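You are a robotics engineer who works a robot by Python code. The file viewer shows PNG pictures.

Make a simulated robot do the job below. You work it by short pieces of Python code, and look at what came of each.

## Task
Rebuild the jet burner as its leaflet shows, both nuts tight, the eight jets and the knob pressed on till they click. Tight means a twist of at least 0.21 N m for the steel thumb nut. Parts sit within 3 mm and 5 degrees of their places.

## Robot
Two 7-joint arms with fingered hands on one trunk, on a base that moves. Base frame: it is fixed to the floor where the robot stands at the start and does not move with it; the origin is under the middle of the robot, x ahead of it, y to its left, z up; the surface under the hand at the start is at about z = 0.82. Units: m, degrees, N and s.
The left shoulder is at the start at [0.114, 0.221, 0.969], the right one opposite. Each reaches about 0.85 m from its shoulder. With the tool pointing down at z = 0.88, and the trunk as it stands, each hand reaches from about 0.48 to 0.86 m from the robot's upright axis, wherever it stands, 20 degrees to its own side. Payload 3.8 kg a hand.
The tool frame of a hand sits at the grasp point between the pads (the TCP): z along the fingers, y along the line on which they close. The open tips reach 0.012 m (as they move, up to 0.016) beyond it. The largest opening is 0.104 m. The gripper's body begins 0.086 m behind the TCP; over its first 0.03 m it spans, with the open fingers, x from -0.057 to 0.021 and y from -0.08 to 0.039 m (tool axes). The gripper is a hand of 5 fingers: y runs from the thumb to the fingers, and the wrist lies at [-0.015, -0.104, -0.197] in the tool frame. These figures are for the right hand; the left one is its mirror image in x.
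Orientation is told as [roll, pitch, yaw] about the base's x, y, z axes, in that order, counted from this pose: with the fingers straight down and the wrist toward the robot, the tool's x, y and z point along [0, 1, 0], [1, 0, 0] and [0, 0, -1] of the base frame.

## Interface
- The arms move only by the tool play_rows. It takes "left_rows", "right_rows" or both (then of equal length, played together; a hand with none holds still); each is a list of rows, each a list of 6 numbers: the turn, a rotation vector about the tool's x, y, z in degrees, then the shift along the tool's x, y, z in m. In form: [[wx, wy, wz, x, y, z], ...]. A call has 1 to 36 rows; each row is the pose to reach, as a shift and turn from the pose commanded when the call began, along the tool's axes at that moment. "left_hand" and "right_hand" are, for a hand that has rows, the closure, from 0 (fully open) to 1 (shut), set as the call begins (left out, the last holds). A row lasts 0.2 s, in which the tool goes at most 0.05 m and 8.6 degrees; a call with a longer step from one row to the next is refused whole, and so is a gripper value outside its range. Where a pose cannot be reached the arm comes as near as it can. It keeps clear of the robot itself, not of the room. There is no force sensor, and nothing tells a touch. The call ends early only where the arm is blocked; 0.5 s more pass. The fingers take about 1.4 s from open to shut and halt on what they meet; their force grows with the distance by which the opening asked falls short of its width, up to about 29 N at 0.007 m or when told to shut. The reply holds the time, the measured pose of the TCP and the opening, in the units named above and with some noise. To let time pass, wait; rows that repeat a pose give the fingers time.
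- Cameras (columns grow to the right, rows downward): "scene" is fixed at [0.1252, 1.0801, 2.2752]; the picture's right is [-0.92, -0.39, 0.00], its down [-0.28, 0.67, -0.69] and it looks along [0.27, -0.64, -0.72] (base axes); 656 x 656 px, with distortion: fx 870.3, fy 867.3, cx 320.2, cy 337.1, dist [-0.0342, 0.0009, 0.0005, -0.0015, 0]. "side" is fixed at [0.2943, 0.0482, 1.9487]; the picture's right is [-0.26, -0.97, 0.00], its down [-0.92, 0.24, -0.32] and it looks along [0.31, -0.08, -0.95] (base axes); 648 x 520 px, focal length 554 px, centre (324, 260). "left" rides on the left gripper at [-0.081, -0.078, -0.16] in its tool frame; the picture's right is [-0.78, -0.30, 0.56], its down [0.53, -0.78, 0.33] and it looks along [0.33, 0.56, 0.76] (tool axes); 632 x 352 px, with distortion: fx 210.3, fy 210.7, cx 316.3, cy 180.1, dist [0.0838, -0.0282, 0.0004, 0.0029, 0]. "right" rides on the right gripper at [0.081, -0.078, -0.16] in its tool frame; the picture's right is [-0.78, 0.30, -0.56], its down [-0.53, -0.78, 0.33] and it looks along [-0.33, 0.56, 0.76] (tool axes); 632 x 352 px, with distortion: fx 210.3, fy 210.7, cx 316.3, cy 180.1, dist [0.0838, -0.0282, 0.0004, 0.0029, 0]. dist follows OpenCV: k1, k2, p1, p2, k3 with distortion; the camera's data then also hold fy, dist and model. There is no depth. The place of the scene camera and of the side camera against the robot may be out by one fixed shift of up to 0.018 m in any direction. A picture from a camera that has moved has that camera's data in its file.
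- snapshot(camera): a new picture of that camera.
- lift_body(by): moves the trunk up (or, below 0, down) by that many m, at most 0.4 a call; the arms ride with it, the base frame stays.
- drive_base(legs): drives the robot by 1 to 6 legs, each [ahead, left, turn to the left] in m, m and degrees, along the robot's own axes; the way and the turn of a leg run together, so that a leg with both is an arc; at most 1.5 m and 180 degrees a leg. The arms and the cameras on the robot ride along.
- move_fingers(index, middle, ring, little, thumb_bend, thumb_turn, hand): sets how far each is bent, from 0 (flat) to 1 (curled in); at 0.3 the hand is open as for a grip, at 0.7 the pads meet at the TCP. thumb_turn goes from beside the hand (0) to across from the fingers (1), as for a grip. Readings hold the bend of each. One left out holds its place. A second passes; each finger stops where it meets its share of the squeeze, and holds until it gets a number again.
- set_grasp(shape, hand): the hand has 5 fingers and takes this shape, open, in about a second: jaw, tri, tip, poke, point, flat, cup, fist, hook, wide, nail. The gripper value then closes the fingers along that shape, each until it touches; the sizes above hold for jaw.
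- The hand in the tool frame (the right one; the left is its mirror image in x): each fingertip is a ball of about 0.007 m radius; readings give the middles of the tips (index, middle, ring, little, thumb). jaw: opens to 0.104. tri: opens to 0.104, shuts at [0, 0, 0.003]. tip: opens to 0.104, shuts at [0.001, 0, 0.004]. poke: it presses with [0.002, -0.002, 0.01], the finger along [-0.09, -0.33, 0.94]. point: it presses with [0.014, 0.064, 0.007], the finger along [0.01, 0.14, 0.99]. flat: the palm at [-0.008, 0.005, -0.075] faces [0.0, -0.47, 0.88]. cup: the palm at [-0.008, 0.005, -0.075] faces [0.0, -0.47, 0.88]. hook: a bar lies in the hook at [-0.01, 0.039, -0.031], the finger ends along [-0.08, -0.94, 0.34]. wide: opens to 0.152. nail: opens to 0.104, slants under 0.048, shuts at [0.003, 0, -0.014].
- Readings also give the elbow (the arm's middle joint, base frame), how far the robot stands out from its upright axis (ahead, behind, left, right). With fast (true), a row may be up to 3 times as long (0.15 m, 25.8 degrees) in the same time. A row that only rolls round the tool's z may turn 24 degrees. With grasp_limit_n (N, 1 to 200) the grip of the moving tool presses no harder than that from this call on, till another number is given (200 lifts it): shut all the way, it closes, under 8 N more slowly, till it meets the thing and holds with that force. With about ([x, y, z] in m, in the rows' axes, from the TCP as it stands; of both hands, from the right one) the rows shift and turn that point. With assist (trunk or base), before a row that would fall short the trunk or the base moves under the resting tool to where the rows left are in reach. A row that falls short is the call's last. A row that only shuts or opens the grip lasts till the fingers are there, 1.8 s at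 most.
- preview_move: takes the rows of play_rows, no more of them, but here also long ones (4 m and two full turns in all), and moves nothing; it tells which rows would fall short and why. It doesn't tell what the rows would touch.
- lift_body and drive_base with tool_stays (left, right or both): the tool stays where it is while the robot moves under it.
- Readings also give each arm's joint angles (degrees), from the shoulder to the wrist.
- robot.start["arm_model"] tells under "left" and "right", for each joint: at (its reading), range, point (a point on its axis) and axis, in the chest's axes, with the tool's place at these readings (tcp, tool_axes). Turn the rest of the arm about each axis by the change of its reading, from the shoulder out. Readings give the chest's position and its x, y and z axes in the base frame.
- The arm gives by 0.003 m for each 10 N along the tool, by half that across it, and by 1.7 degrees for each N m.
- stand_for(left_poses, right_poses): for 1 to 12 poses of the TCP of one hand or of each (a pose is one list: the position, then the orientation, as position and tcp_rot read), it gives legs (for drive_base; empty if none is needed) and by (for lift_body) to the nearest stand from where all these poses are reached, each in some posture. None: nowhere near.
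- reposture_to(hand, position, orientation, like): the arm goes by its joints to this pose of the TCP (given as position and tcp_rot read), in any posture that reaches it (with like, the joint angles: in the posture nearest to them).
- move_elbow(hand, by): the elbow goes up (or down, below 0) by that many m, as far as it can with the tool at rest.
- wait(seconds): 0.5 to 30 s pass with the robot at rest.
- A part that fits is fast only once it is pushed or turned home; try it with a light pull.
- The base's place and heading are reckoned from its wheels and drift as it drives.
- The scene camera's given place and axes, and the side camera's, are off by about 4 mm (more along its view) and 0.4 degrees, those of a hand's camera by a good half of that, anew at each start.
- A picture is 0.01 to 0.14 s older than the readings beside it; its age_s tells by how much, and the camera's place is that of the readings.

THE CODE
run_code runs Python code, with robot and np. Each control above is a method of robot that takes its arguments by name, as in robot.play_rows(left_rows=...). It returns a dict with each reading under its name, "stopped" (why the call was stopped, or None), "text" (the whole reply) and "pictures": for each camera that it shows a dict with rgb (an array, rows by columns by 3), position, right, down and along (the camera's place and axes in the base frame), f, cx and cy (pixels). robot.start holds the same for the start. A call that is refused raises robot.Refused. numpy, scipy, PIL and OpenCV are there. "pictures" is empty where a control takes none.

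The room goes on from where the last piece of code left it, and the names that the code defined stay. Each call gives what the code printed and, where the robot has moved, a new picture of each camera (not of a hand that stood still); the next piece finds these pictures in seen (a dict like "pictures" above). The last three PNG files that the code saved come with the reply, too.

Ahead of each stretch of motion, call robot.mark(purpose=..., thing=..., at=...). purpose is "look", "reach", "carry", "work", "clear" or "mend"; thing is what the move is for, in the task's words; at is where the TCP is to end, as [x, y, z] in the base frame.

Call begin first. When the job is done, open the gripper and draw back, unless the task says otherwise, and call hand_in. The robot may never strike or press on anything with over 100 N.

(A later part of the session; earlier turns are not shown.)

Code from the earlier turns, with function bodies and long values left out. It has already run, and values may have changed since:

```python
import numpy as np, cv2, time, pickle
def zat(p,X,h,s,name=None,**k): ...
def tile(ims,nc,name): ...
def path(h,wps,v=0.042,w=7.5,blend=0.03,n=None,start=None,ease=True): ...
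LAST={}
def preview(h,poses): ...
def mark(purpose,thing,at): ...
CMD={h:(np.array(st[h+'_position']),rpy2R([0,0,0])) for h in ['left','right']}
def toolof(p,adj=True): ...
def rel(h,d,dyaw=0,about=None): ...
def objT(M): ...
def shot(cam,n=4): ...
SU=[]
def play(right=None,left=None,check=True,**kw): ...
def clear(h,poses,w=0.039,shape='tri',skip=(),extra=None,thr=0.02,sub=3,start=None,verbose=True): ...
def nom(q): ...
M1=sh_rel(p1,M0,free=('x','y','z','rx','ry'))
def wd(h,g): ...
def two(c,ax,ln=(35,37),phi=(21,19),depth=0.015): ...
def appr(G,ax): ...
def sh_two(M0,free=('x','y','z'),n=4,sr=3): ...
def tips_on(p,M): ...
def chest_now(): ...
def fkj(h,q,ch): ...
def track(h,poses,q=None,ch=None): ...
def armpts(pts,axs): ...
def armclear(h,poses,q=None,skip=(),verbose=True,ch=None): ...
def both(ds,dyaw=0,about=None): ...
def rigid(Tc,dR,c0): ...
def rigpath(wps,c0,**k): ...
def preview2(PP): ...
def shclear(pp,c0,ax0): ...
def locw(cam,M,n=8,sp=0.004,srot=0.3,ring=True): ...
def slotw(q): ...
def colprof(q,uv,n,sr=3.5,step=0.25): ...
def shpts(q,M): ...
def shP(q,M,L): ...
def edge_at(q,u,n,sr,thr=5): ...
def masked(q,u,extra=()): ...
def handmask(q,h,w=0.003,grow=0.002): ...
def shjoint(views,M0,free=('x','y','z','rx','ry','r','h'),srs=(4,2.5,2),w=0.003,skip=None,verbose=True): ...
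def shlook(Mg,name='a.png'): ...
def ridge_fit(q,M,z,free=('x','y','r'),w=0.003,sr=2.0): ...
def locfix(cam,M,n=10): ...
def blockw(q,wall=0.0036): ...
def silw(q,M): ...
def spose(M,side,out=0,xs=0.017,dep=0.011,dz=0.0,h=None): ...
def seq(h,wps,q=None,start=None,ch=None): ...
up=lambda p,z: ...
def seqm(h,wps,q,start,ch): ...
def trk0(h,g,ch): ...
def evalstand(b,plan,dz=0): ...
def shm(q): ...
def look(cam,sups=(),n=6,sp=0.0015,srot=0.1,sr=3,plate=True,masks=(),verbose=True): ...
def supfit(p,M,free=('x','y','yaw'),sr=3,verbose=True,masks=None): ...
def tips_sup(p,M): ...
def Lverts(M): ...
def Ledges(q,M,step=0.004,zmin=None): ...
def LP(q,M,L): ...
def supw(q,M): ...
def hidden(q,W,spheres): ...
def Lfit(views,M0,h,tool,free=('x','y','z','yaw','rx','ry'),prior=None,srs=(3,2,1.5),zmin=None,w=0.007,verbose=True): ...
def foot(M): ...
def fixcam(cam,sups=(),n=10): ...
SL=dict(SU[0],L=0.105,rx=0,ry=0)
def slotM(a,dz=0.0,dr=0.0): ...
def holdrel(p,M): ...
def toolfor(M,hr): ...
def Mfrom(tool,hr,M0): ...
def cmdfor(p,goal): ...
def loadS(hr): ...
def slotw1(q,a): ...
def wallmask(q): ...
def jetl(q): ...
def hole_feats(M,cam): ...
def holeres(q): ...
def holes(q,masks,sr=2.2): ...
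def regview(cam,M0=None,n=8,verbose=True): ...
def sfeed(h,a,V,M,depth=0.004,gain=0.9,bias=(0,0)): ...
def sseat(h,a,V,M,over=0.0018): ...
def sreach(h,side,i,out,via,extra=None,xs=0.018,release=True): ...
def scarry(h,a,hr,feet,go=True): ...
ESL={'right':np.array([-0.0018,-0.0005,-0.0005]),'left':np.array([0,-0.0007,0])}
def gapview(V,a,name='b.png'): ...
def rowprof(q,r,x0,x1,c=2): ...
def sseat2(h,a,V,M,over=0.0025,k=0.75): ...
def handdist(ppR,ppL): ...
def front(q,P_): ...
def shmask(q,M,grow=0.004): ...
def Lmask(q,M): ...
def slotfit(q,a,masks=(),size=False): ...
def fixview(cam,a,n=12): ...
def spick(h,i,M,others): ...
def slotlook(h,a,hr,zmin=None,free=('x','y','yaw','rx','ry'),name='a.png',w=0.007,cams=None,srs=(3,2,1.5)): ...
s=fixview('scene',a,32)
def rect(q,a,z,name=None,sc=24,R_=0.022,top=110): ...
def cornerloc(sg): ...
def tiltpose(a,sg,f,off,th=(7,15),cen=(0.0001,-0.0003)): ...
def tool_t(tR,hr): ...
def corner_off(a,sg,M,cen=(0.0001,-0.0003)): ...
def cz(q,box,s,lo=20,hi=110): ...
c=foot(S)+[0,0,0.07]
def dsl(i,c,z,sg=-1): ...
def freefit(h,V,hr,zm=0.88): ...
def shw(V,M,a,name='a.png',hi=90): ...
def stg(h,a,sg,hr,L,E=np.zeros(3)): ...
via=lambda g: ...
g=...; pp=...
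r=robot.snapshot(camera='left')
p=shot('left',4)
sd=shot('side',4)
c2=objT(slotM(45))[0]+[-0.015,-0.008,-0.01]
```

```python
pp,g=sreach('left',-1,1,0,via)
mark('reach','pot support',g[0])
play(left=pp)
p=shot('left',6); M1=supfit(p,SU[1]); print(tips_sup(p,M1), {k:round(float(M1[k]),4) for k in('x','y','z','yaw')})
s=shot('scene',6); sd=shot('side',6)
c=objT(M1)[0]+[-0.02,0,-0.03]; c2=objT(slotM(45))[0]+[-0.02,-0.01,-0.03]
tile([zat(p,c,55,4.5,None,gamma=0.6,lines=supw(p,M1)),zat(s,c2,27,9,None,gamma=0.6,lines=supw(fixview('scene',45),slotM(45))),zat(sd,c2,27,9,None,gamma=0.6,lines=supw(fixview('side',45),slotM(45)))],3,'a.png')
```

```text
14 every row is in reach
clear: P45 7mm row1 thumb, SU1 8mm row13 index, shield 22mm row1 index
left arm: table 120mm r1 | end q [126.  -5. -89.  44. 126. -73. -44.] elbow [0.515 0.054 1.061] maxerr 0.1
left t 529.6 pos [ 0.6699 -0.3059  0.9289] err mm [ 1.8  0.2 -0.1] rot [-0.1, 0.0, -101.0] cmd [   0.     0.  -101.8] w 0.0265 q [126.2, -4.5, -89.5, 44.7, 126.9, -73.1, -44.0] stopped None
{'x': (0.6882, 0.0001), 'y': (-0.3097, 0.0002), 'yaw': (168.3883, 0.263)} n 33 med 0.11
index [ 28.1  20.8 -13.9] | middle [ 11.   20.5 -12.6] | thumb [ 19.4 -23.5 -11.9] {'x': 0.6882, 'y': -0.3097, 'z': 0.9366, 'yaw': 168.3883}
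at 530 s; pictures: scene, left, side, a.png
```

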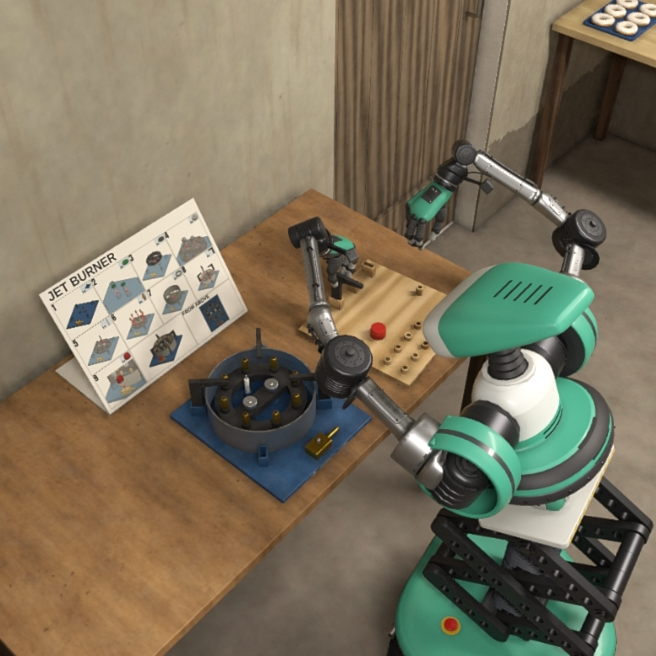

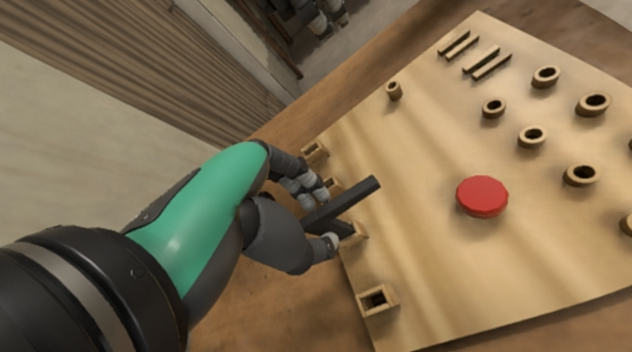

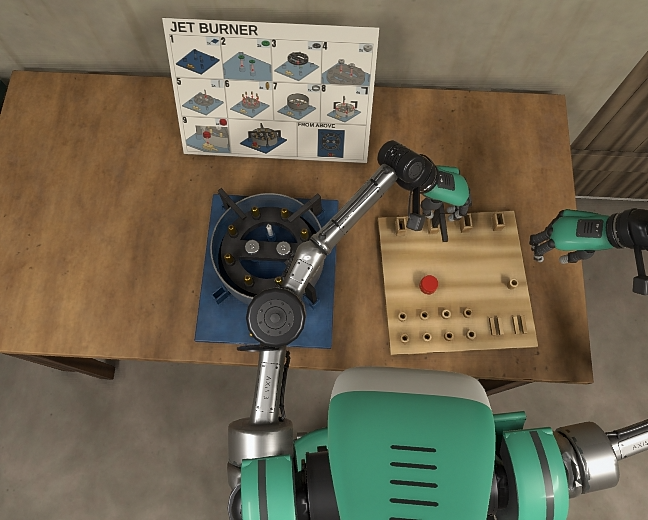

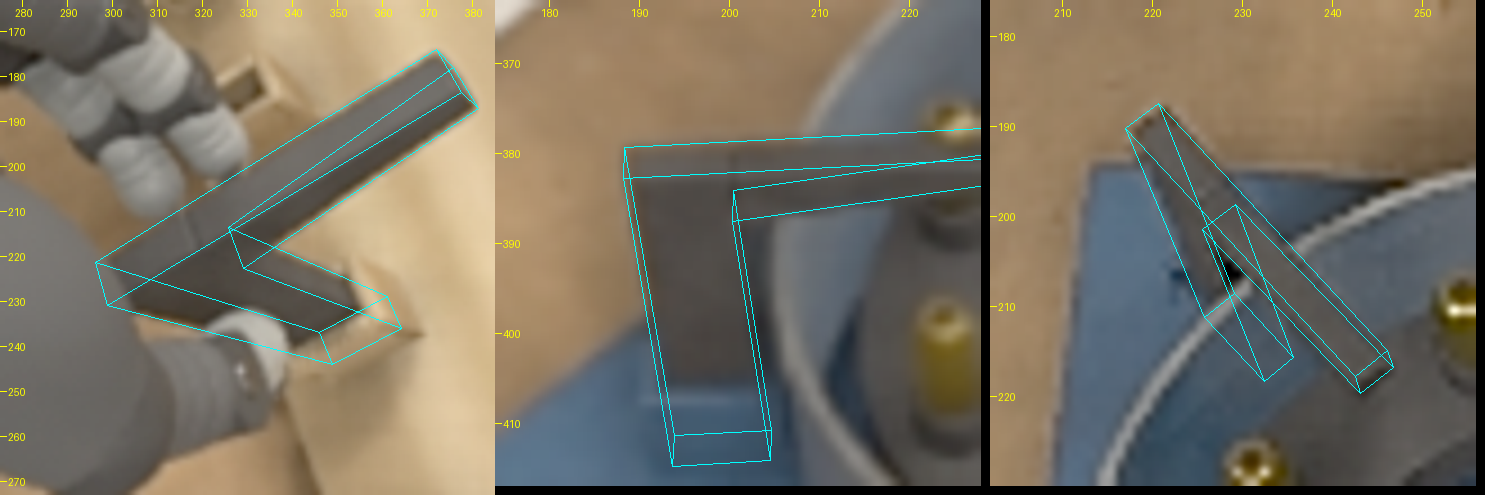

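```python
p,Mh,HR=spick('left',1,M1,[])
print(HR)
```

```text
w 0.005 [[-0.0091, 0.0093, 0.0038], [0.0089, 0.0076, 0.0039], [0.0248, -0.0037, -0.0664], [0.0371, -0.0065, -0.0705], [-0.0001, -0.012, 0.0029]]
{'x': 0.6899, 'y': -0.3082, 'z': 0.9861, 'yaw': 169.2208, 'rx': -0.306, 'ry': 0.381} [57, 60, 54] med 0.24
index [ 28.5  11.2 -12.2] | middle [ 10.4   9.8 -12.5] | thumb [ 19.1  -9.9 -11.5] [ 0.6794 -0.3057  0.881 ]
(array([ 0.019 , -0.0023, -0.0088]), array([[-0.9998,  0.0173, -0.0107],
       [ 0.0172,  0.9998,  0.0072],
       [ 0.0108,  0.007 , -0.9999]]))
at 533 s; pictures: scene, left, side, a.png
```

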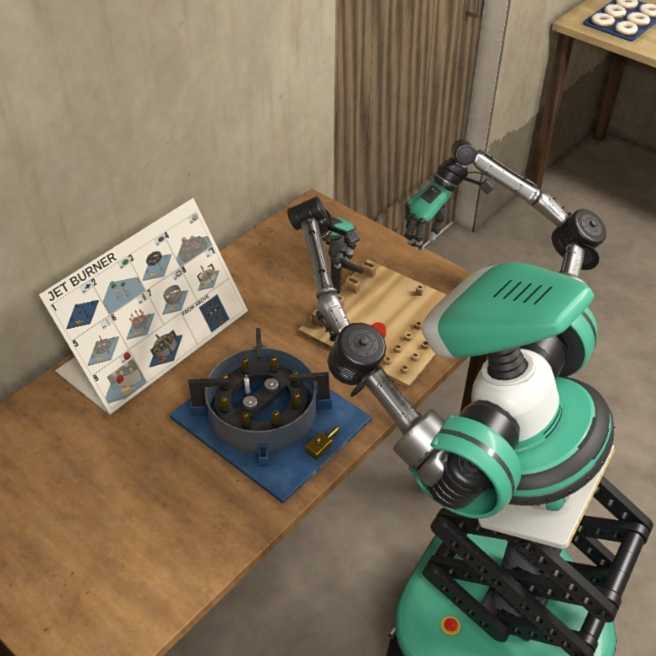

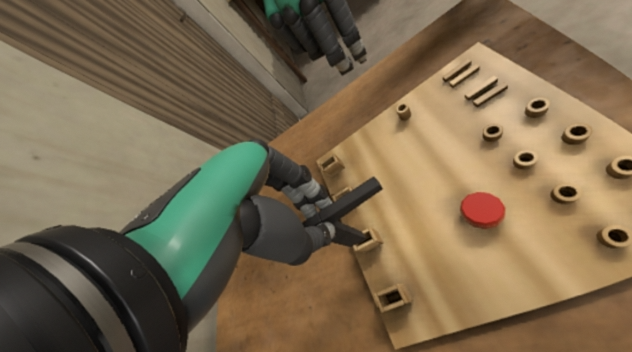

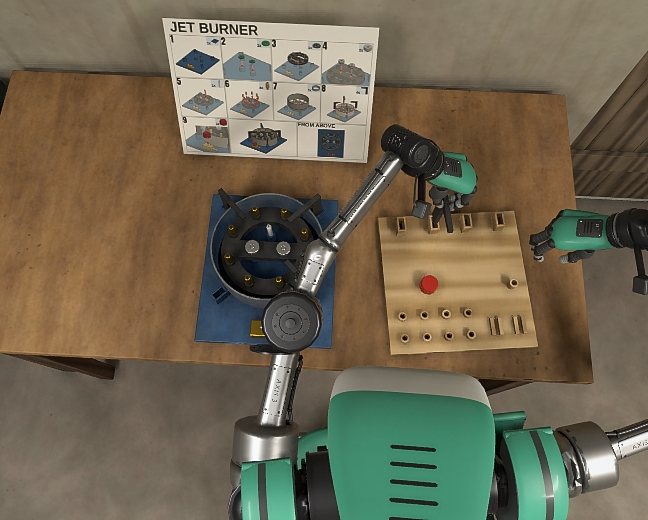

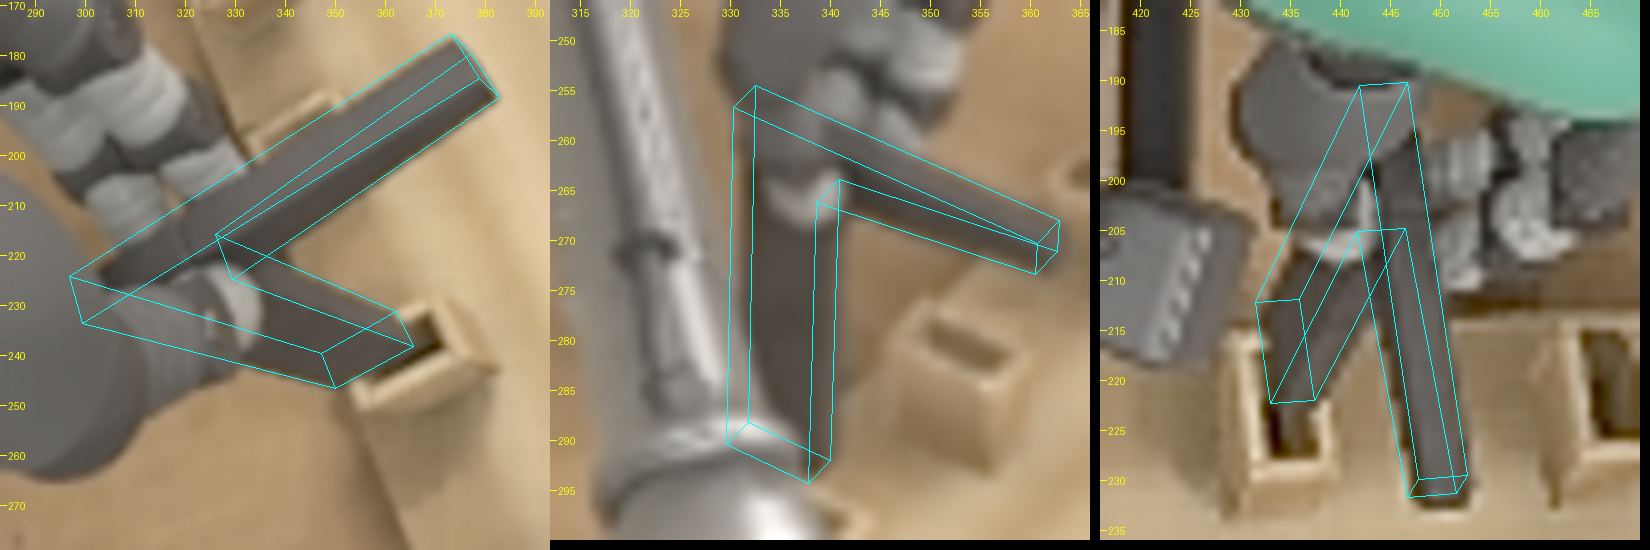

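```python
a=135; S=slotM(a); Rs=objT(S)[1]; print(foot(S), S['yaw'])
def carry2(h,a,sg,hr,feet,dy,endoff):
    M0=Mfrom(CMD[h],hr,SL); wps=[]
    for (x,y,z),s_ in feet:
        Mw=dict(SL,yaw=M0['yaw']+dy*s_,x=0,y=0,z=0); o_=np.array([x,y,z])-foot(Mw); Mw.update(x=o_[0],y=o_[1],z=o_[2]); wps.append(toolfor(Mw,hr))
    g1=tool_t(tiltpose(a,sg,0.8,(0.001,0.004,0.05)),hr); g=tool_t(tiltpose(a,sg,1,endoff),hr); g=(g[0]-ESL[h],g[1])
    pp=path(h,wps+[g1,g],v=0.04,w=8,blend=0.03); t=preview(h,pp); print(len(pp),t[:300].split('\n')[0])
    b=clear(h,pp,w=0.007,extra=loadS(hr),thr=0.03); b2,tr=armclear(h,pp)
    return pp,t,b,b2,tr
for sg in(-1,1):
    pp,t,b,b2,tr=carry2('left',a,sg,HR,[((0.665,-0.19,0.95),0.15),((0.64,-0.03,0.962),0.45),((0.628,0.155,0.957),0.87)],128,(0.003,0.005,0.006))
    print(pp[-1][0],[t_[0].round() for t_ in tr[::4]])
```

```text
[0.6395 0.1654 0.8306] 297.14048640698786
21 every row is in reach
clear: shield 7mm row21 load, slots 7mm row21 load, ring 24mm row21 load, P-135 24mm row12 load
left arm: table 114mm r21 | end q [ 164.   79. -111.  142.   67.  -99.   92.] elbow [0.349 0.419 1.043] maxerr 0.1
[0.622  0.1588 0.9641] [array([131.,  -5., -86.,  40., 127., -79., -42.]), array([142.,  24., -90.,  77., 123., -72., -10.]), array([155.,  47., -97., 102., 113., -73.,  21.]), array([ 165.,   60., -104.,  112.,  102.,  -85.,   46.]), array([ 167.,   70., -104.,  121.,   87.,  -99.,   69.]), array([ 164.,   79., -111.,  142.,   67.,  -99.,   92.])]
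21 every row is in reach
clear: shield 7mm row21 load, slots 7mm row21 load, ring 24mm row21 load, P-135 24mm row12 load
left arm: table 120mm r21 | end q [ 159.   73. -111.  112.   93.  -95.   72.] elbow [0.37  0.406 1.06 ] maxerr 0.1
[0.6588 0.1775 0.9631] [array([131.,  -5., -86.,  40., 127., -79., -42.]), array([142.,  24., -89.,  77., 123., -72., -11.]), array([155.,  47., -97., 101., 113., -73.,  21.]), array([ 165.,   60., -104.,  112.,  102.,  -84.,   46.]), array([ 166.,   68., -106.,  114.,   92.,  -99.,   65.]), array([ 159.,   73., -111.,  112.,   93.,  -95.,   72.])]
at 533 s; pictures: scene, side
```

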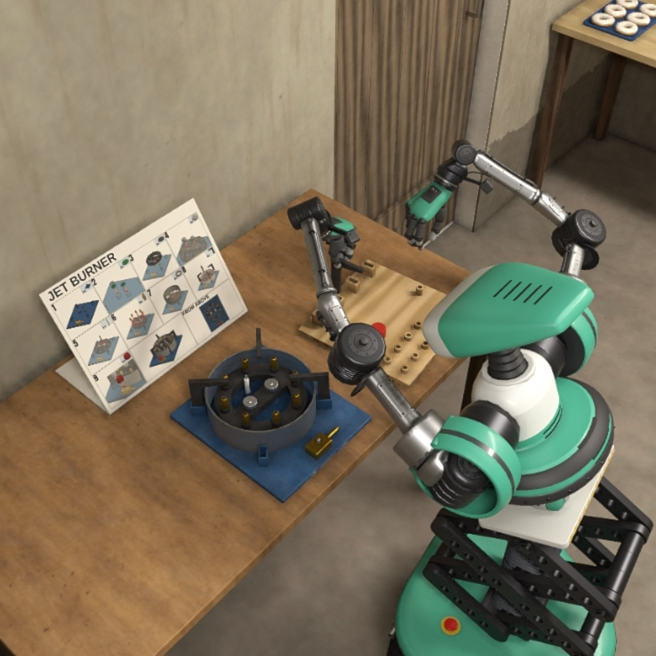

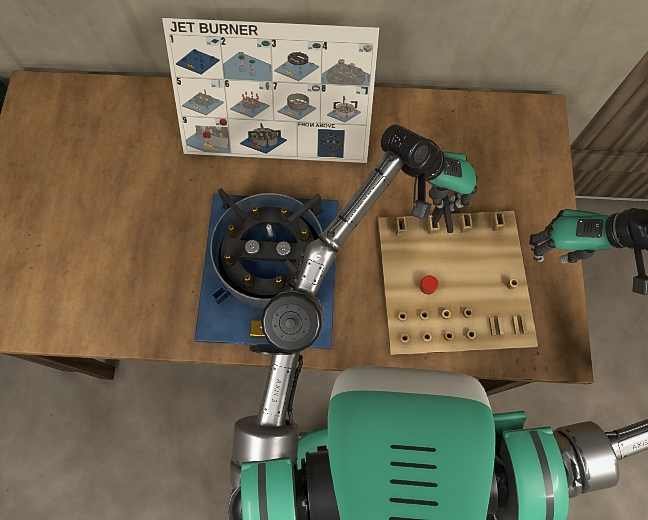

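```python
am=robot.start['arm_model']['left']
print([j['range'] for j in (am['joints'] if isinstance(am,dict) and 'joints' in am else am)] if not isinstance(am,dict) or 'joints' in am else am)
```

```text
{'at': [129.07, 25.18, -55.34, 91.18, 71.01, -115.17, 56.29], 'range': [[-66.0, 170.0], [-23.0, 147.0], [-147.0, 147.0], [2.0, 144.0], [-164.0, 164.0], [-115.0, 115.0], [-172.0, 172.0]], 'point': [[0.0395, 0.1521, 0.0001], [0.0396, 0.2212, 0.0001], [0.1011, 0.2584, 0.0501], [0.2421, 0.3234, 0.1864], [0.2522, 0.2565, 0.2719], [0.2296, 0.0886, 0.4169], [0.2765, 0.0886, 0.3883]], 'axis': [[0.0, -1.0, 0.0001], [-0.6306, 0.0001, 0.7761], [-0.7024, -0.4255, -0.5706], [0.7064, -0.5147, -0.4858], [0.1014, 0.7529, -0.6502], [-0.4325, -0.5552, -0.7104], [-0.854, -0.0005, 0.5203]], 'slides': [False, False, False, False, False, False, False], 'tcp': [0.3994, 0.0737, 0.2721], 'tool_axes': [[-0.0005, 1.0, 0.0], [0.9295, 0.0005, 0.3689], [0.3689, 0.0002, -0.9295]]}
at 533 s; pictures: none, as the robot has not moved
```

```python
sg=1
pp,t,b,b2,tr=carry2('left',a,sg,HR,[((0.665,-0.19,0.95),0.15),((0.64,-0.03,0.962),0.45),((0.632,0.158,0.957),0.87)],128,(0.002,0.0055,0.006))
assert t.startswith('every') and min(v[0] for v in b.values())>0.005 and all(v[0]>0.02 for v in b2.values())
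mark('carry','pot support',toolfor(slotM(a),HR)[0])
play(left=pp)
V,Mh=slotlook('left',a,HR,zmin=0.875,name=None,free=('x','y','z','yaw','rx','ry'))
M0,M2=freefit('left',V,HR)
print('corner: as held',(corner_off(a,sg,M0)*1e3).round(1),'fit',(corner_off(a,sg,M2)*1e3).round(1))
shw(V,M2,a)
```

```text
21 every row is in reach
clear: slots 7mm row21 load, shield 8mm row20 load, P-135 24mm row12 load, ring 25mm row21 load
left arm: table 120mm r21 | end q [ 160.   73. -111.  112.   93.  -95.   72.] elbow [0.369 0.407 1.059] maxerr 0.1
left t 537.5 pos [0.6573 0.1786 0.9649] err mm [-0.6  0.5  1.8] rot [-7.9, 14.4, 25.0] cmd [-8.1 14.4 24.3] w 0.0047 q [146.2, 74.2, -94.5, 112.0, 90.6, -100.0, 72.6] stopped None
left adj [-2.2  1.7  0.8] [ 0.13  0.   -0.19] holes [(0, (-0.1, -0.2)), (1, (-0.2, -0.1)), (3, (0.1, -0.0)), (4, (0.2, 0.0)), (5, (-0.0, 0.1)), (6, (-0.2, 0.1)), (7, (-0.2, -0.1))]
{'x': 0.646, 'y': 0.1968, 'z': 0.9685, 'yaw': -63.9116, 'rx': -10.293, 'ry': -2.4367} [54, 33, 49] med 0.17
foot in/side/up mm [-9.4  1.  35.2] (as held [-1.9 -6.2 40.4] ) tilt [-2.2 10.3] dyaw -1.1 tool-cmd [-2.4  1.6  0.9] w 0.0047
    left [-9.4  1.1]
    scene [-9.6  1.1]
    side [-9.3  0.6]
{'x': 0.646, 'y': 0.1967, 'z': 0.9687, 'yaw': -63.9004, 'rx': -10.1744, 'ry': -2.2881} [53, 35, 47] med 0.15
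corner: as held [-1.3  6.5  6.9] fit [-9.1 -1.2  3. ]
at 538 s; pictures: scene, left, side, a.png
```

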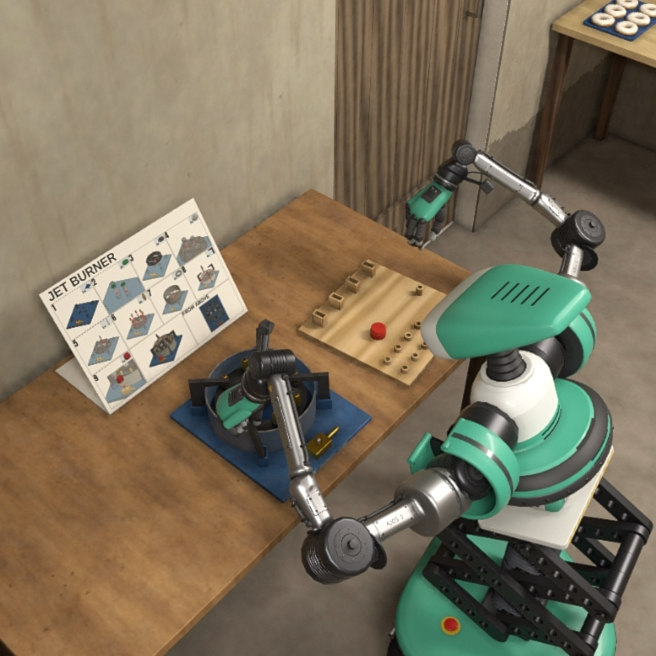

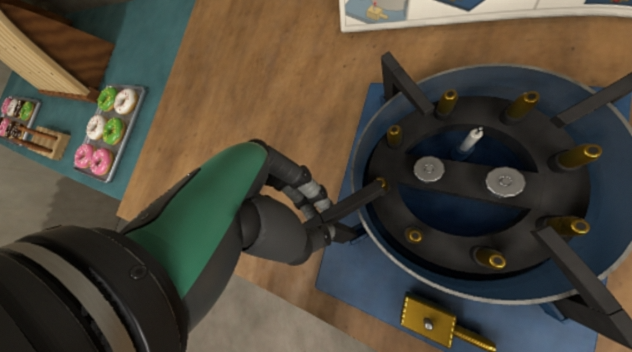

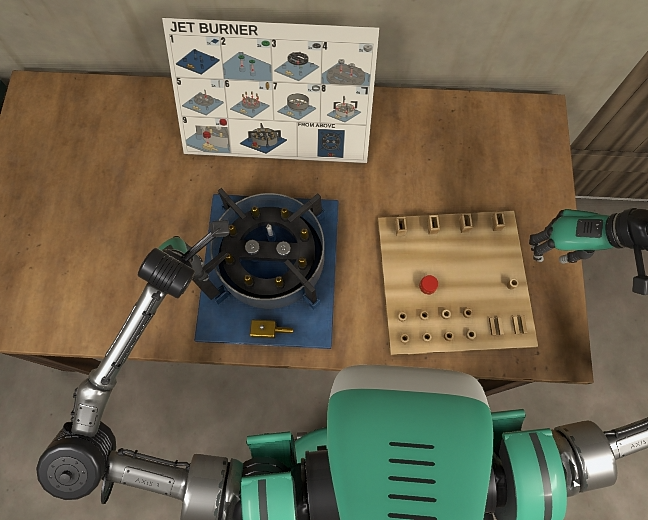

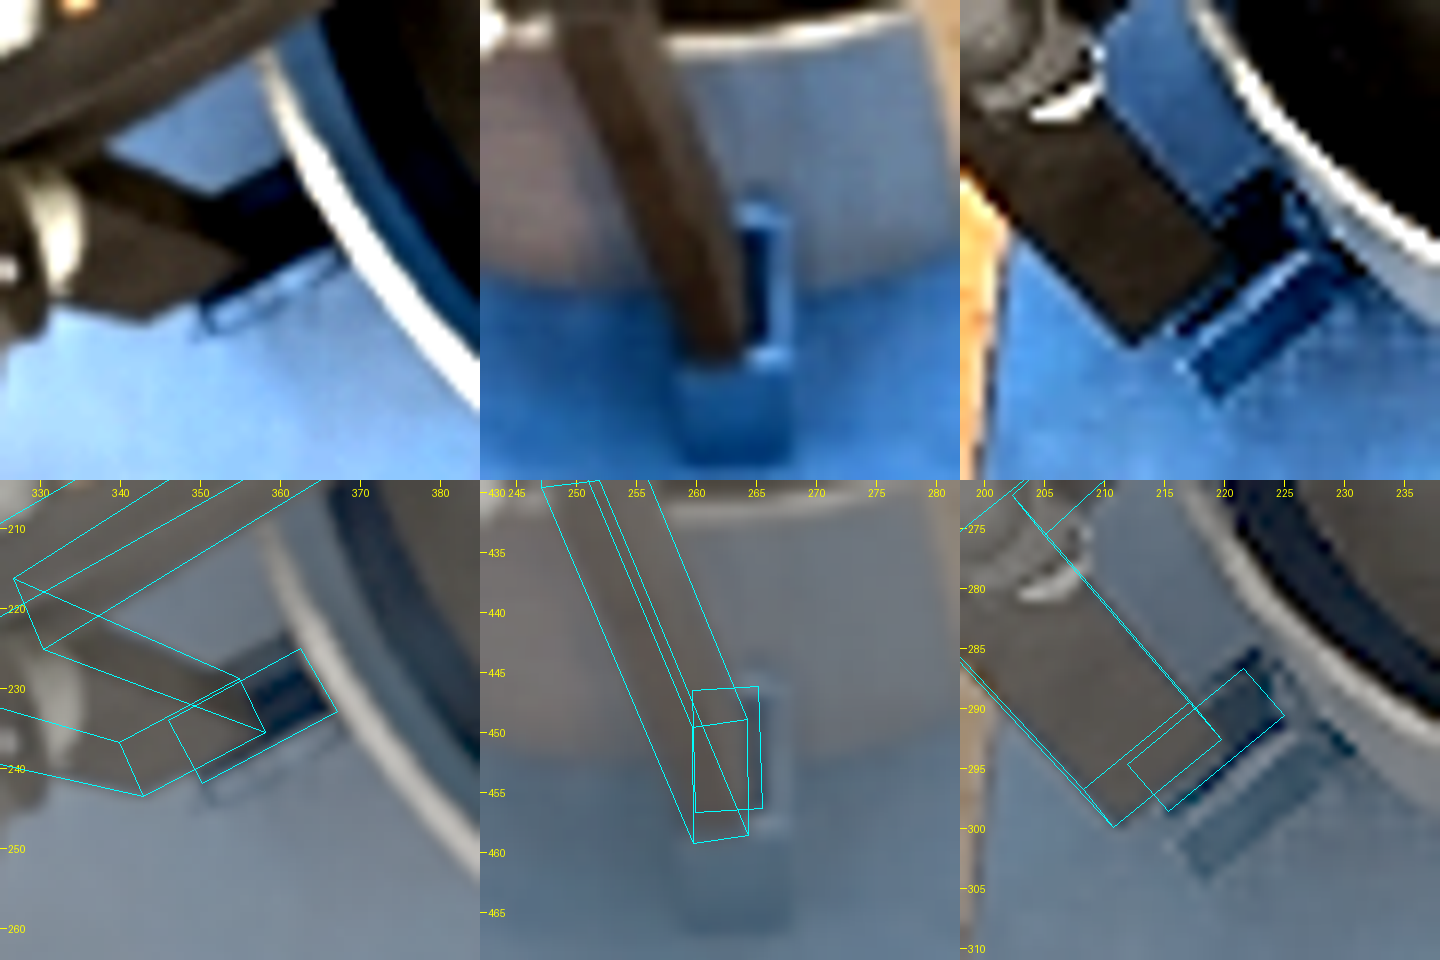

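```python
HR=holdrel(V[0],M2); Eo=CMD['left'][0]-toolof(V[0])[0]; Rc=CMD['left'][1]@toolof(V[0])[1].T
def stg2(h,a,sg,L,th=(7,14)):
    o=[]
    for f,off in L:
        g=tool_t(tiltpose(a,sg,f,np.array(off)*1e-3,th=th),HR); o.append((g[0]+Eo,Rc@g[1]))
    return o
g=stg2('left',a,sg,[(1,(3.0,3.2,3.0))])[0]
pp=path('left',[g],v=0.008,w=2.2); print(len(pp),((g[0]-CMD['left'][0])*1e3).round(1)); print(preview('left',pp)[:60]); b=clear('left',pp,w=0.007); b2,_=armclear('left',pp)
mark('mend','pot support',g[0])
play(left=pp,quiet=True)
V,Mh=slotlook('left',a,HR,zmin=0.875,name=None,free=('x','y','z','yaw','rx','ry'))
M0,M2=freefit('left',V,HR,0.86)
print('corner: as held',(corner_off(a,sg,M0)*1e3).round(1),'fit',(corner_off(a,sg,M2)*1e3).round(1))
shw(V,M2,a)
```

```text
4 [ 3.9 -2.2 -0.3]
every row is in reach
left fingertips at the last pose, as n
clear: 
left arm: table 108mm r4 | end q [145.  76. -94. 110.  94. -97.  73.] elbow [0.376 0.41  1.033] maxerr 0.1
left adj [-1.   2.3  0.3] [ 0.1  -0.09 -0.15] holes [(0, (-0.2, -0.1)), (1, (-0.1, -0.2)), (3, (0.1, -0.0)), (4, (0.2, -0.1)), (5, (0.0, 0.1)), (6, (-0.3, 0.1)), (7, (-0.2, -0.1))]
{'x': 0.651, 'y': 0.1947, 'z': 0.9653, 'yaw': -64.168, 'rx': -13.2411, 'ry': -6.4793} [47, 36, 54] med 0.12
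foot in/side/up mm [ 1.6 -1.1 34.4] (as held [ 3.7 -1.5 35.1] ) tilt [-6.  13.3] dyaw -1.3 tool-cmd [-0.8  1.4 -0.5] w 0.0047
    left [ 1.5 -1. ]
    scene [ 1.5 -1.2]
    side [ 1.6 -1.3]
{'x': 0.6509, 'y': 0.1946, 'z': 0.9652, 'yaw': -64.0721, 'rx': -13.1434, 'ry': -6.3746} [52, 46, 63] med 0.14
corner: as held [4.3 1.8 1.6] fit [2.2 1.  0.9]
at 539 s; pictures: scene, left, side, a.png
```

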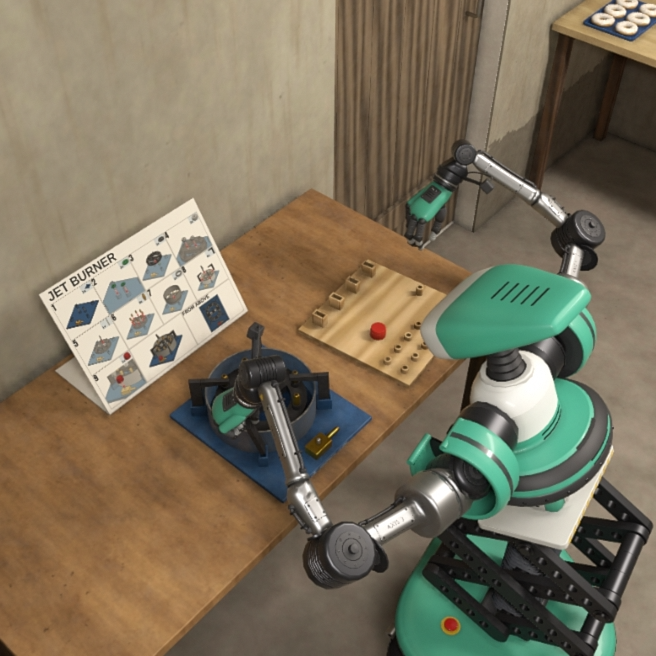

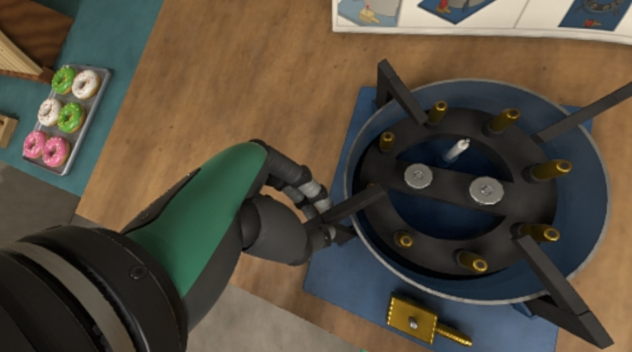

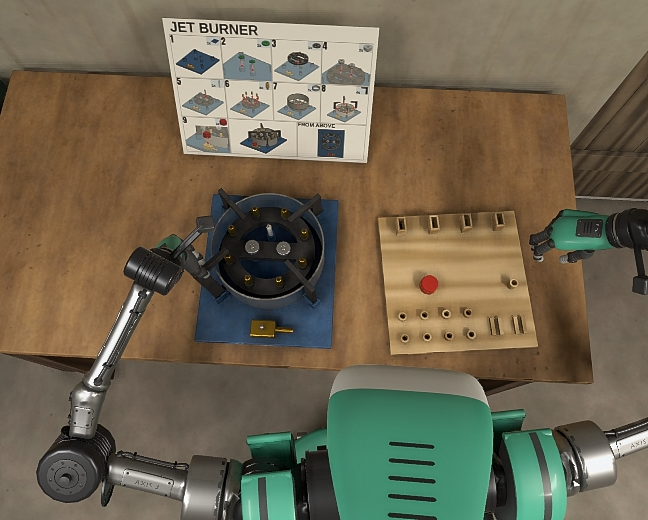

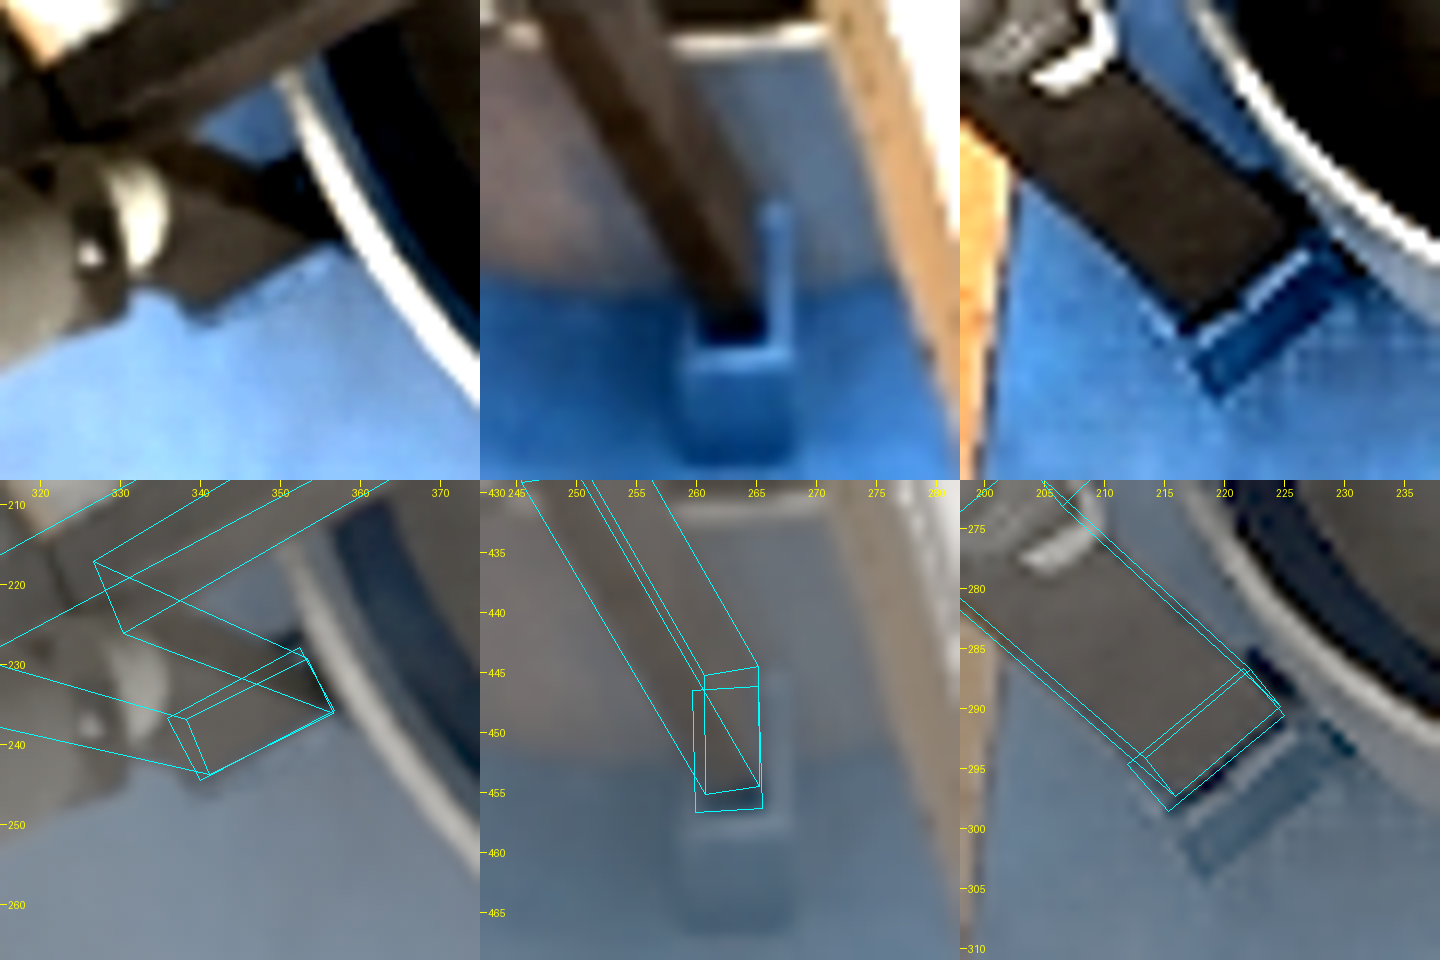

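```python
HR=holdrel(V[0],M2); Eo=CMD['left'][0]-toolof(V[0])[0]; Rc=CMD['left'][1]@toolof(V[0])[1].T
rows=stg2('left',a,sg,[(1,(2.6,2.4,0.2)),(1,(2.6,2.4,-1.6)),(1,(1.0,0.8,-2.0)),(1,(-1.2,-1.2,-2.2)),(0.9,(-1.5,-1.8,-2.7)),(0.76,(-1.4,-2.1,-3.7)),(0.62,(-1.2,-2.3,-4.8))],th=(6.4,13.1))
print([((r[0]-CMD['left'][0])*1e3).round(1) for r in rows])
mark('carry','pot support',rows[-1][0])
play(left=rows,quiet=True)
V,Mh=slotlook('left',a,HR,zmin=0.868,name=None,free=('x','y','z','yaw','rx','ry'))
M0,M2=freefit('left',V,HR,0.868)
print('corner: as held',(corner_off(a,sg,M0)*1e3).round(1),'fit',(corner_off(a,sg,M2)*1e3).round(1))
shw(V,M2,a)
```

```text
[array([-1.2, -0.5, -0.7]), array([-1.2, -0.5, -2.5]), array([-0.5,  1.6, -2.9]), array([ 0.3,  4.5, -3.1]), array([-0.8,  3.1, -3.2]), array([-2.6,  0.3, -3.9]), array([-4.5, -2.6, -4.7])]
left adj [-1.1  2.4  0.3] [ 0.08  0.03 -0.06] holes [(0, (-0.1, -0.0)), (1, (-0.0, -0.1)), (3, (0.2, -0.2)), (4, (0.1, -0.1)), (5, (-0.0, 0.1)), (6, (-0.2, 0.3)), (7, (-0.1, 0.0))]
{'x': 0.6458, 'y': 0.1912, 'z': 0.9658, 'yaw': -60.1546, 'rx': -9.9375, 'ry': -3.1394} [51, 39, 50] med 0.15
foot in/side/up mm [-2.1  0.1 32.5] (as held [-1.7  2.8 29.9] ) tilt [-3.6  9.7] dyaw 2.7 tool-cmd [-0.5  1.6  1.8] w 0.0057
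    left [-2.2  0.1]
    scene [-2.3 -0. ]
    side [-2.  -0.4]
{'x': 0.6458, 'y': 0.1912, 'z': 0.966, 'yaw': -60.1831, 'rx': -9.8889, 'ry': -3.1282} [51, 39, 49] med 0.14
corner: as held [-1.2 -2.6 -2.5] fit [-1.9  0.7  0.3]
at 541 s; pictures: scene, left, side, a.png
```

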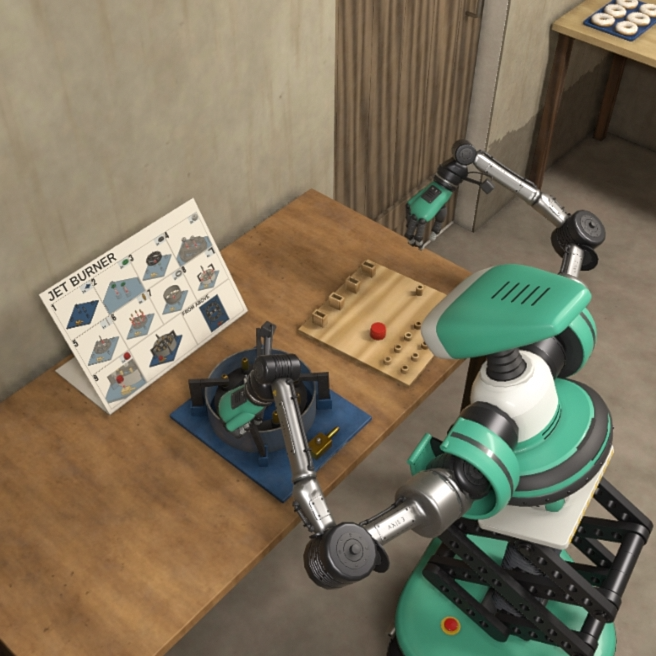

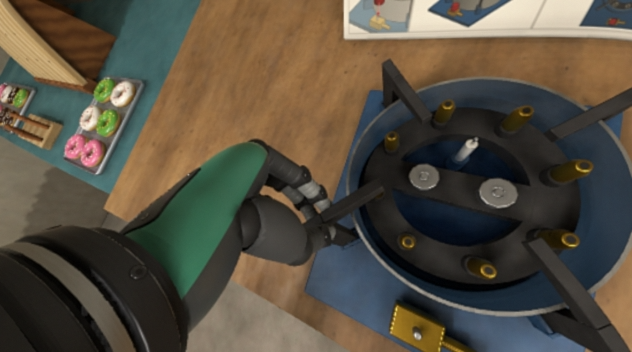

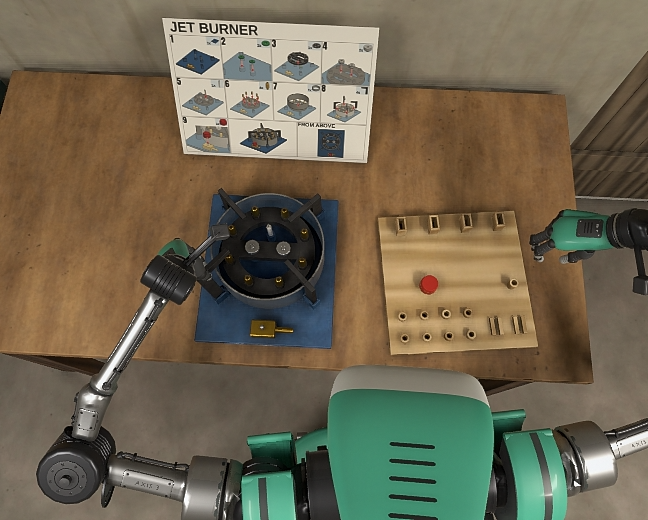

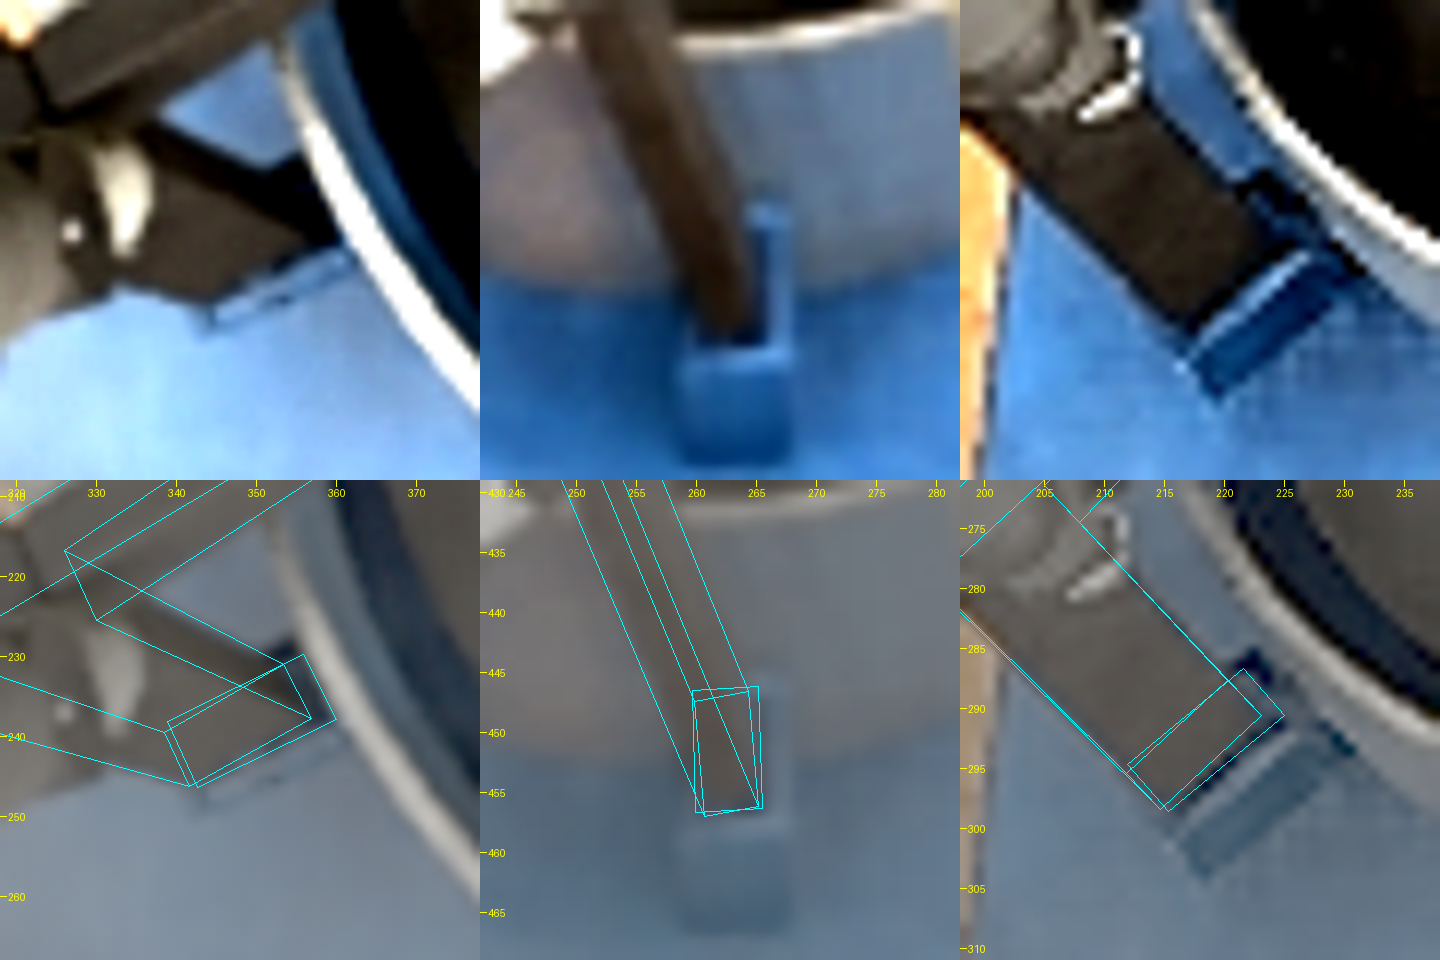

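```python
HR=holdrel(V[0],M2); Eo=np.array([0.0008,-0.0015,0.0]); Rc=CMD['left'][1]@toolof(V[0])[1].T
g=stg2('left',a,sg,[(1,(2.8,2.8,2.6))],th=(7,13))[0]
pp=path('left',[rel('left',(0,0,0.004)),g],v=0.006,w=2.0,blend=0.002); print(len(pp),[((r[0]-CMD['left'][0])*1e3).round(1) for r in pp])
mark('mend','pot support',g[0])
play(left=pp,quiet=True)
V,Mh=slotlook('left',a,HR,zmin=0.868,name=None,free=('x','y','z','yaw','rx','ry'))
M0,M2=freefit('left',V,HR,0.86)
print('corner: as held',(corner_off(a,sg,M0)*1e3).round(1),'fit',(corner_off(a,sg,M2)*1e3).round(1))
shw(V,M2,a)
```

```text
5 [array([0. , 0. , 2.7]), array([0.6, 0.6, 4. ]), array([1.2, 1.3, 3.9]), array([1.8, 2.1, 3.9]), array([2. , 2.3, 3.9])]
left adj [-0.7  1.4  0.4] [ 0.27  0.03 -0.02] holes [(0, (-0.1, -0.0)), (1, (-0.0, -0.1)), (3, (0.0, 0.1)), (4, (0.1, 0.2)), (5, (-0.1, -0.1)), (6, (-0.3, 0.1)), (7, (-0.0, -0.2))]
{'x': 0.6486, 'y': 0.1944, 'z': 0.9591, 'yaw': -62.141, 'rx': -16.3064, 'ry': -3.8799} [39, 12, 29] med 0.49
foot in/side/up mm [-2.9 -8.  28.7] (as held [ 1.1 -2.  36. ] ) tilt [-3.9 16. ] dyaw 0.7 tool-cmd [-1.   2.3  0.1] w 0.004
    left [-3.  -7.8]
    scene [-3. -8.]
    side [-4.  -9.4]
{'x': 0.6401, 'y': 0.1912, 'z': 0.9676, 'yaw': -56.7108, 'rx': -8.7922, 'ry': -4.4702} [36, 24, 36] med 0.40
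corner: as held [1.7 2.4 2.7] fit [-1.5  3.1  1.8]
at 542 s; pictures: scene, left, side, a.png
```

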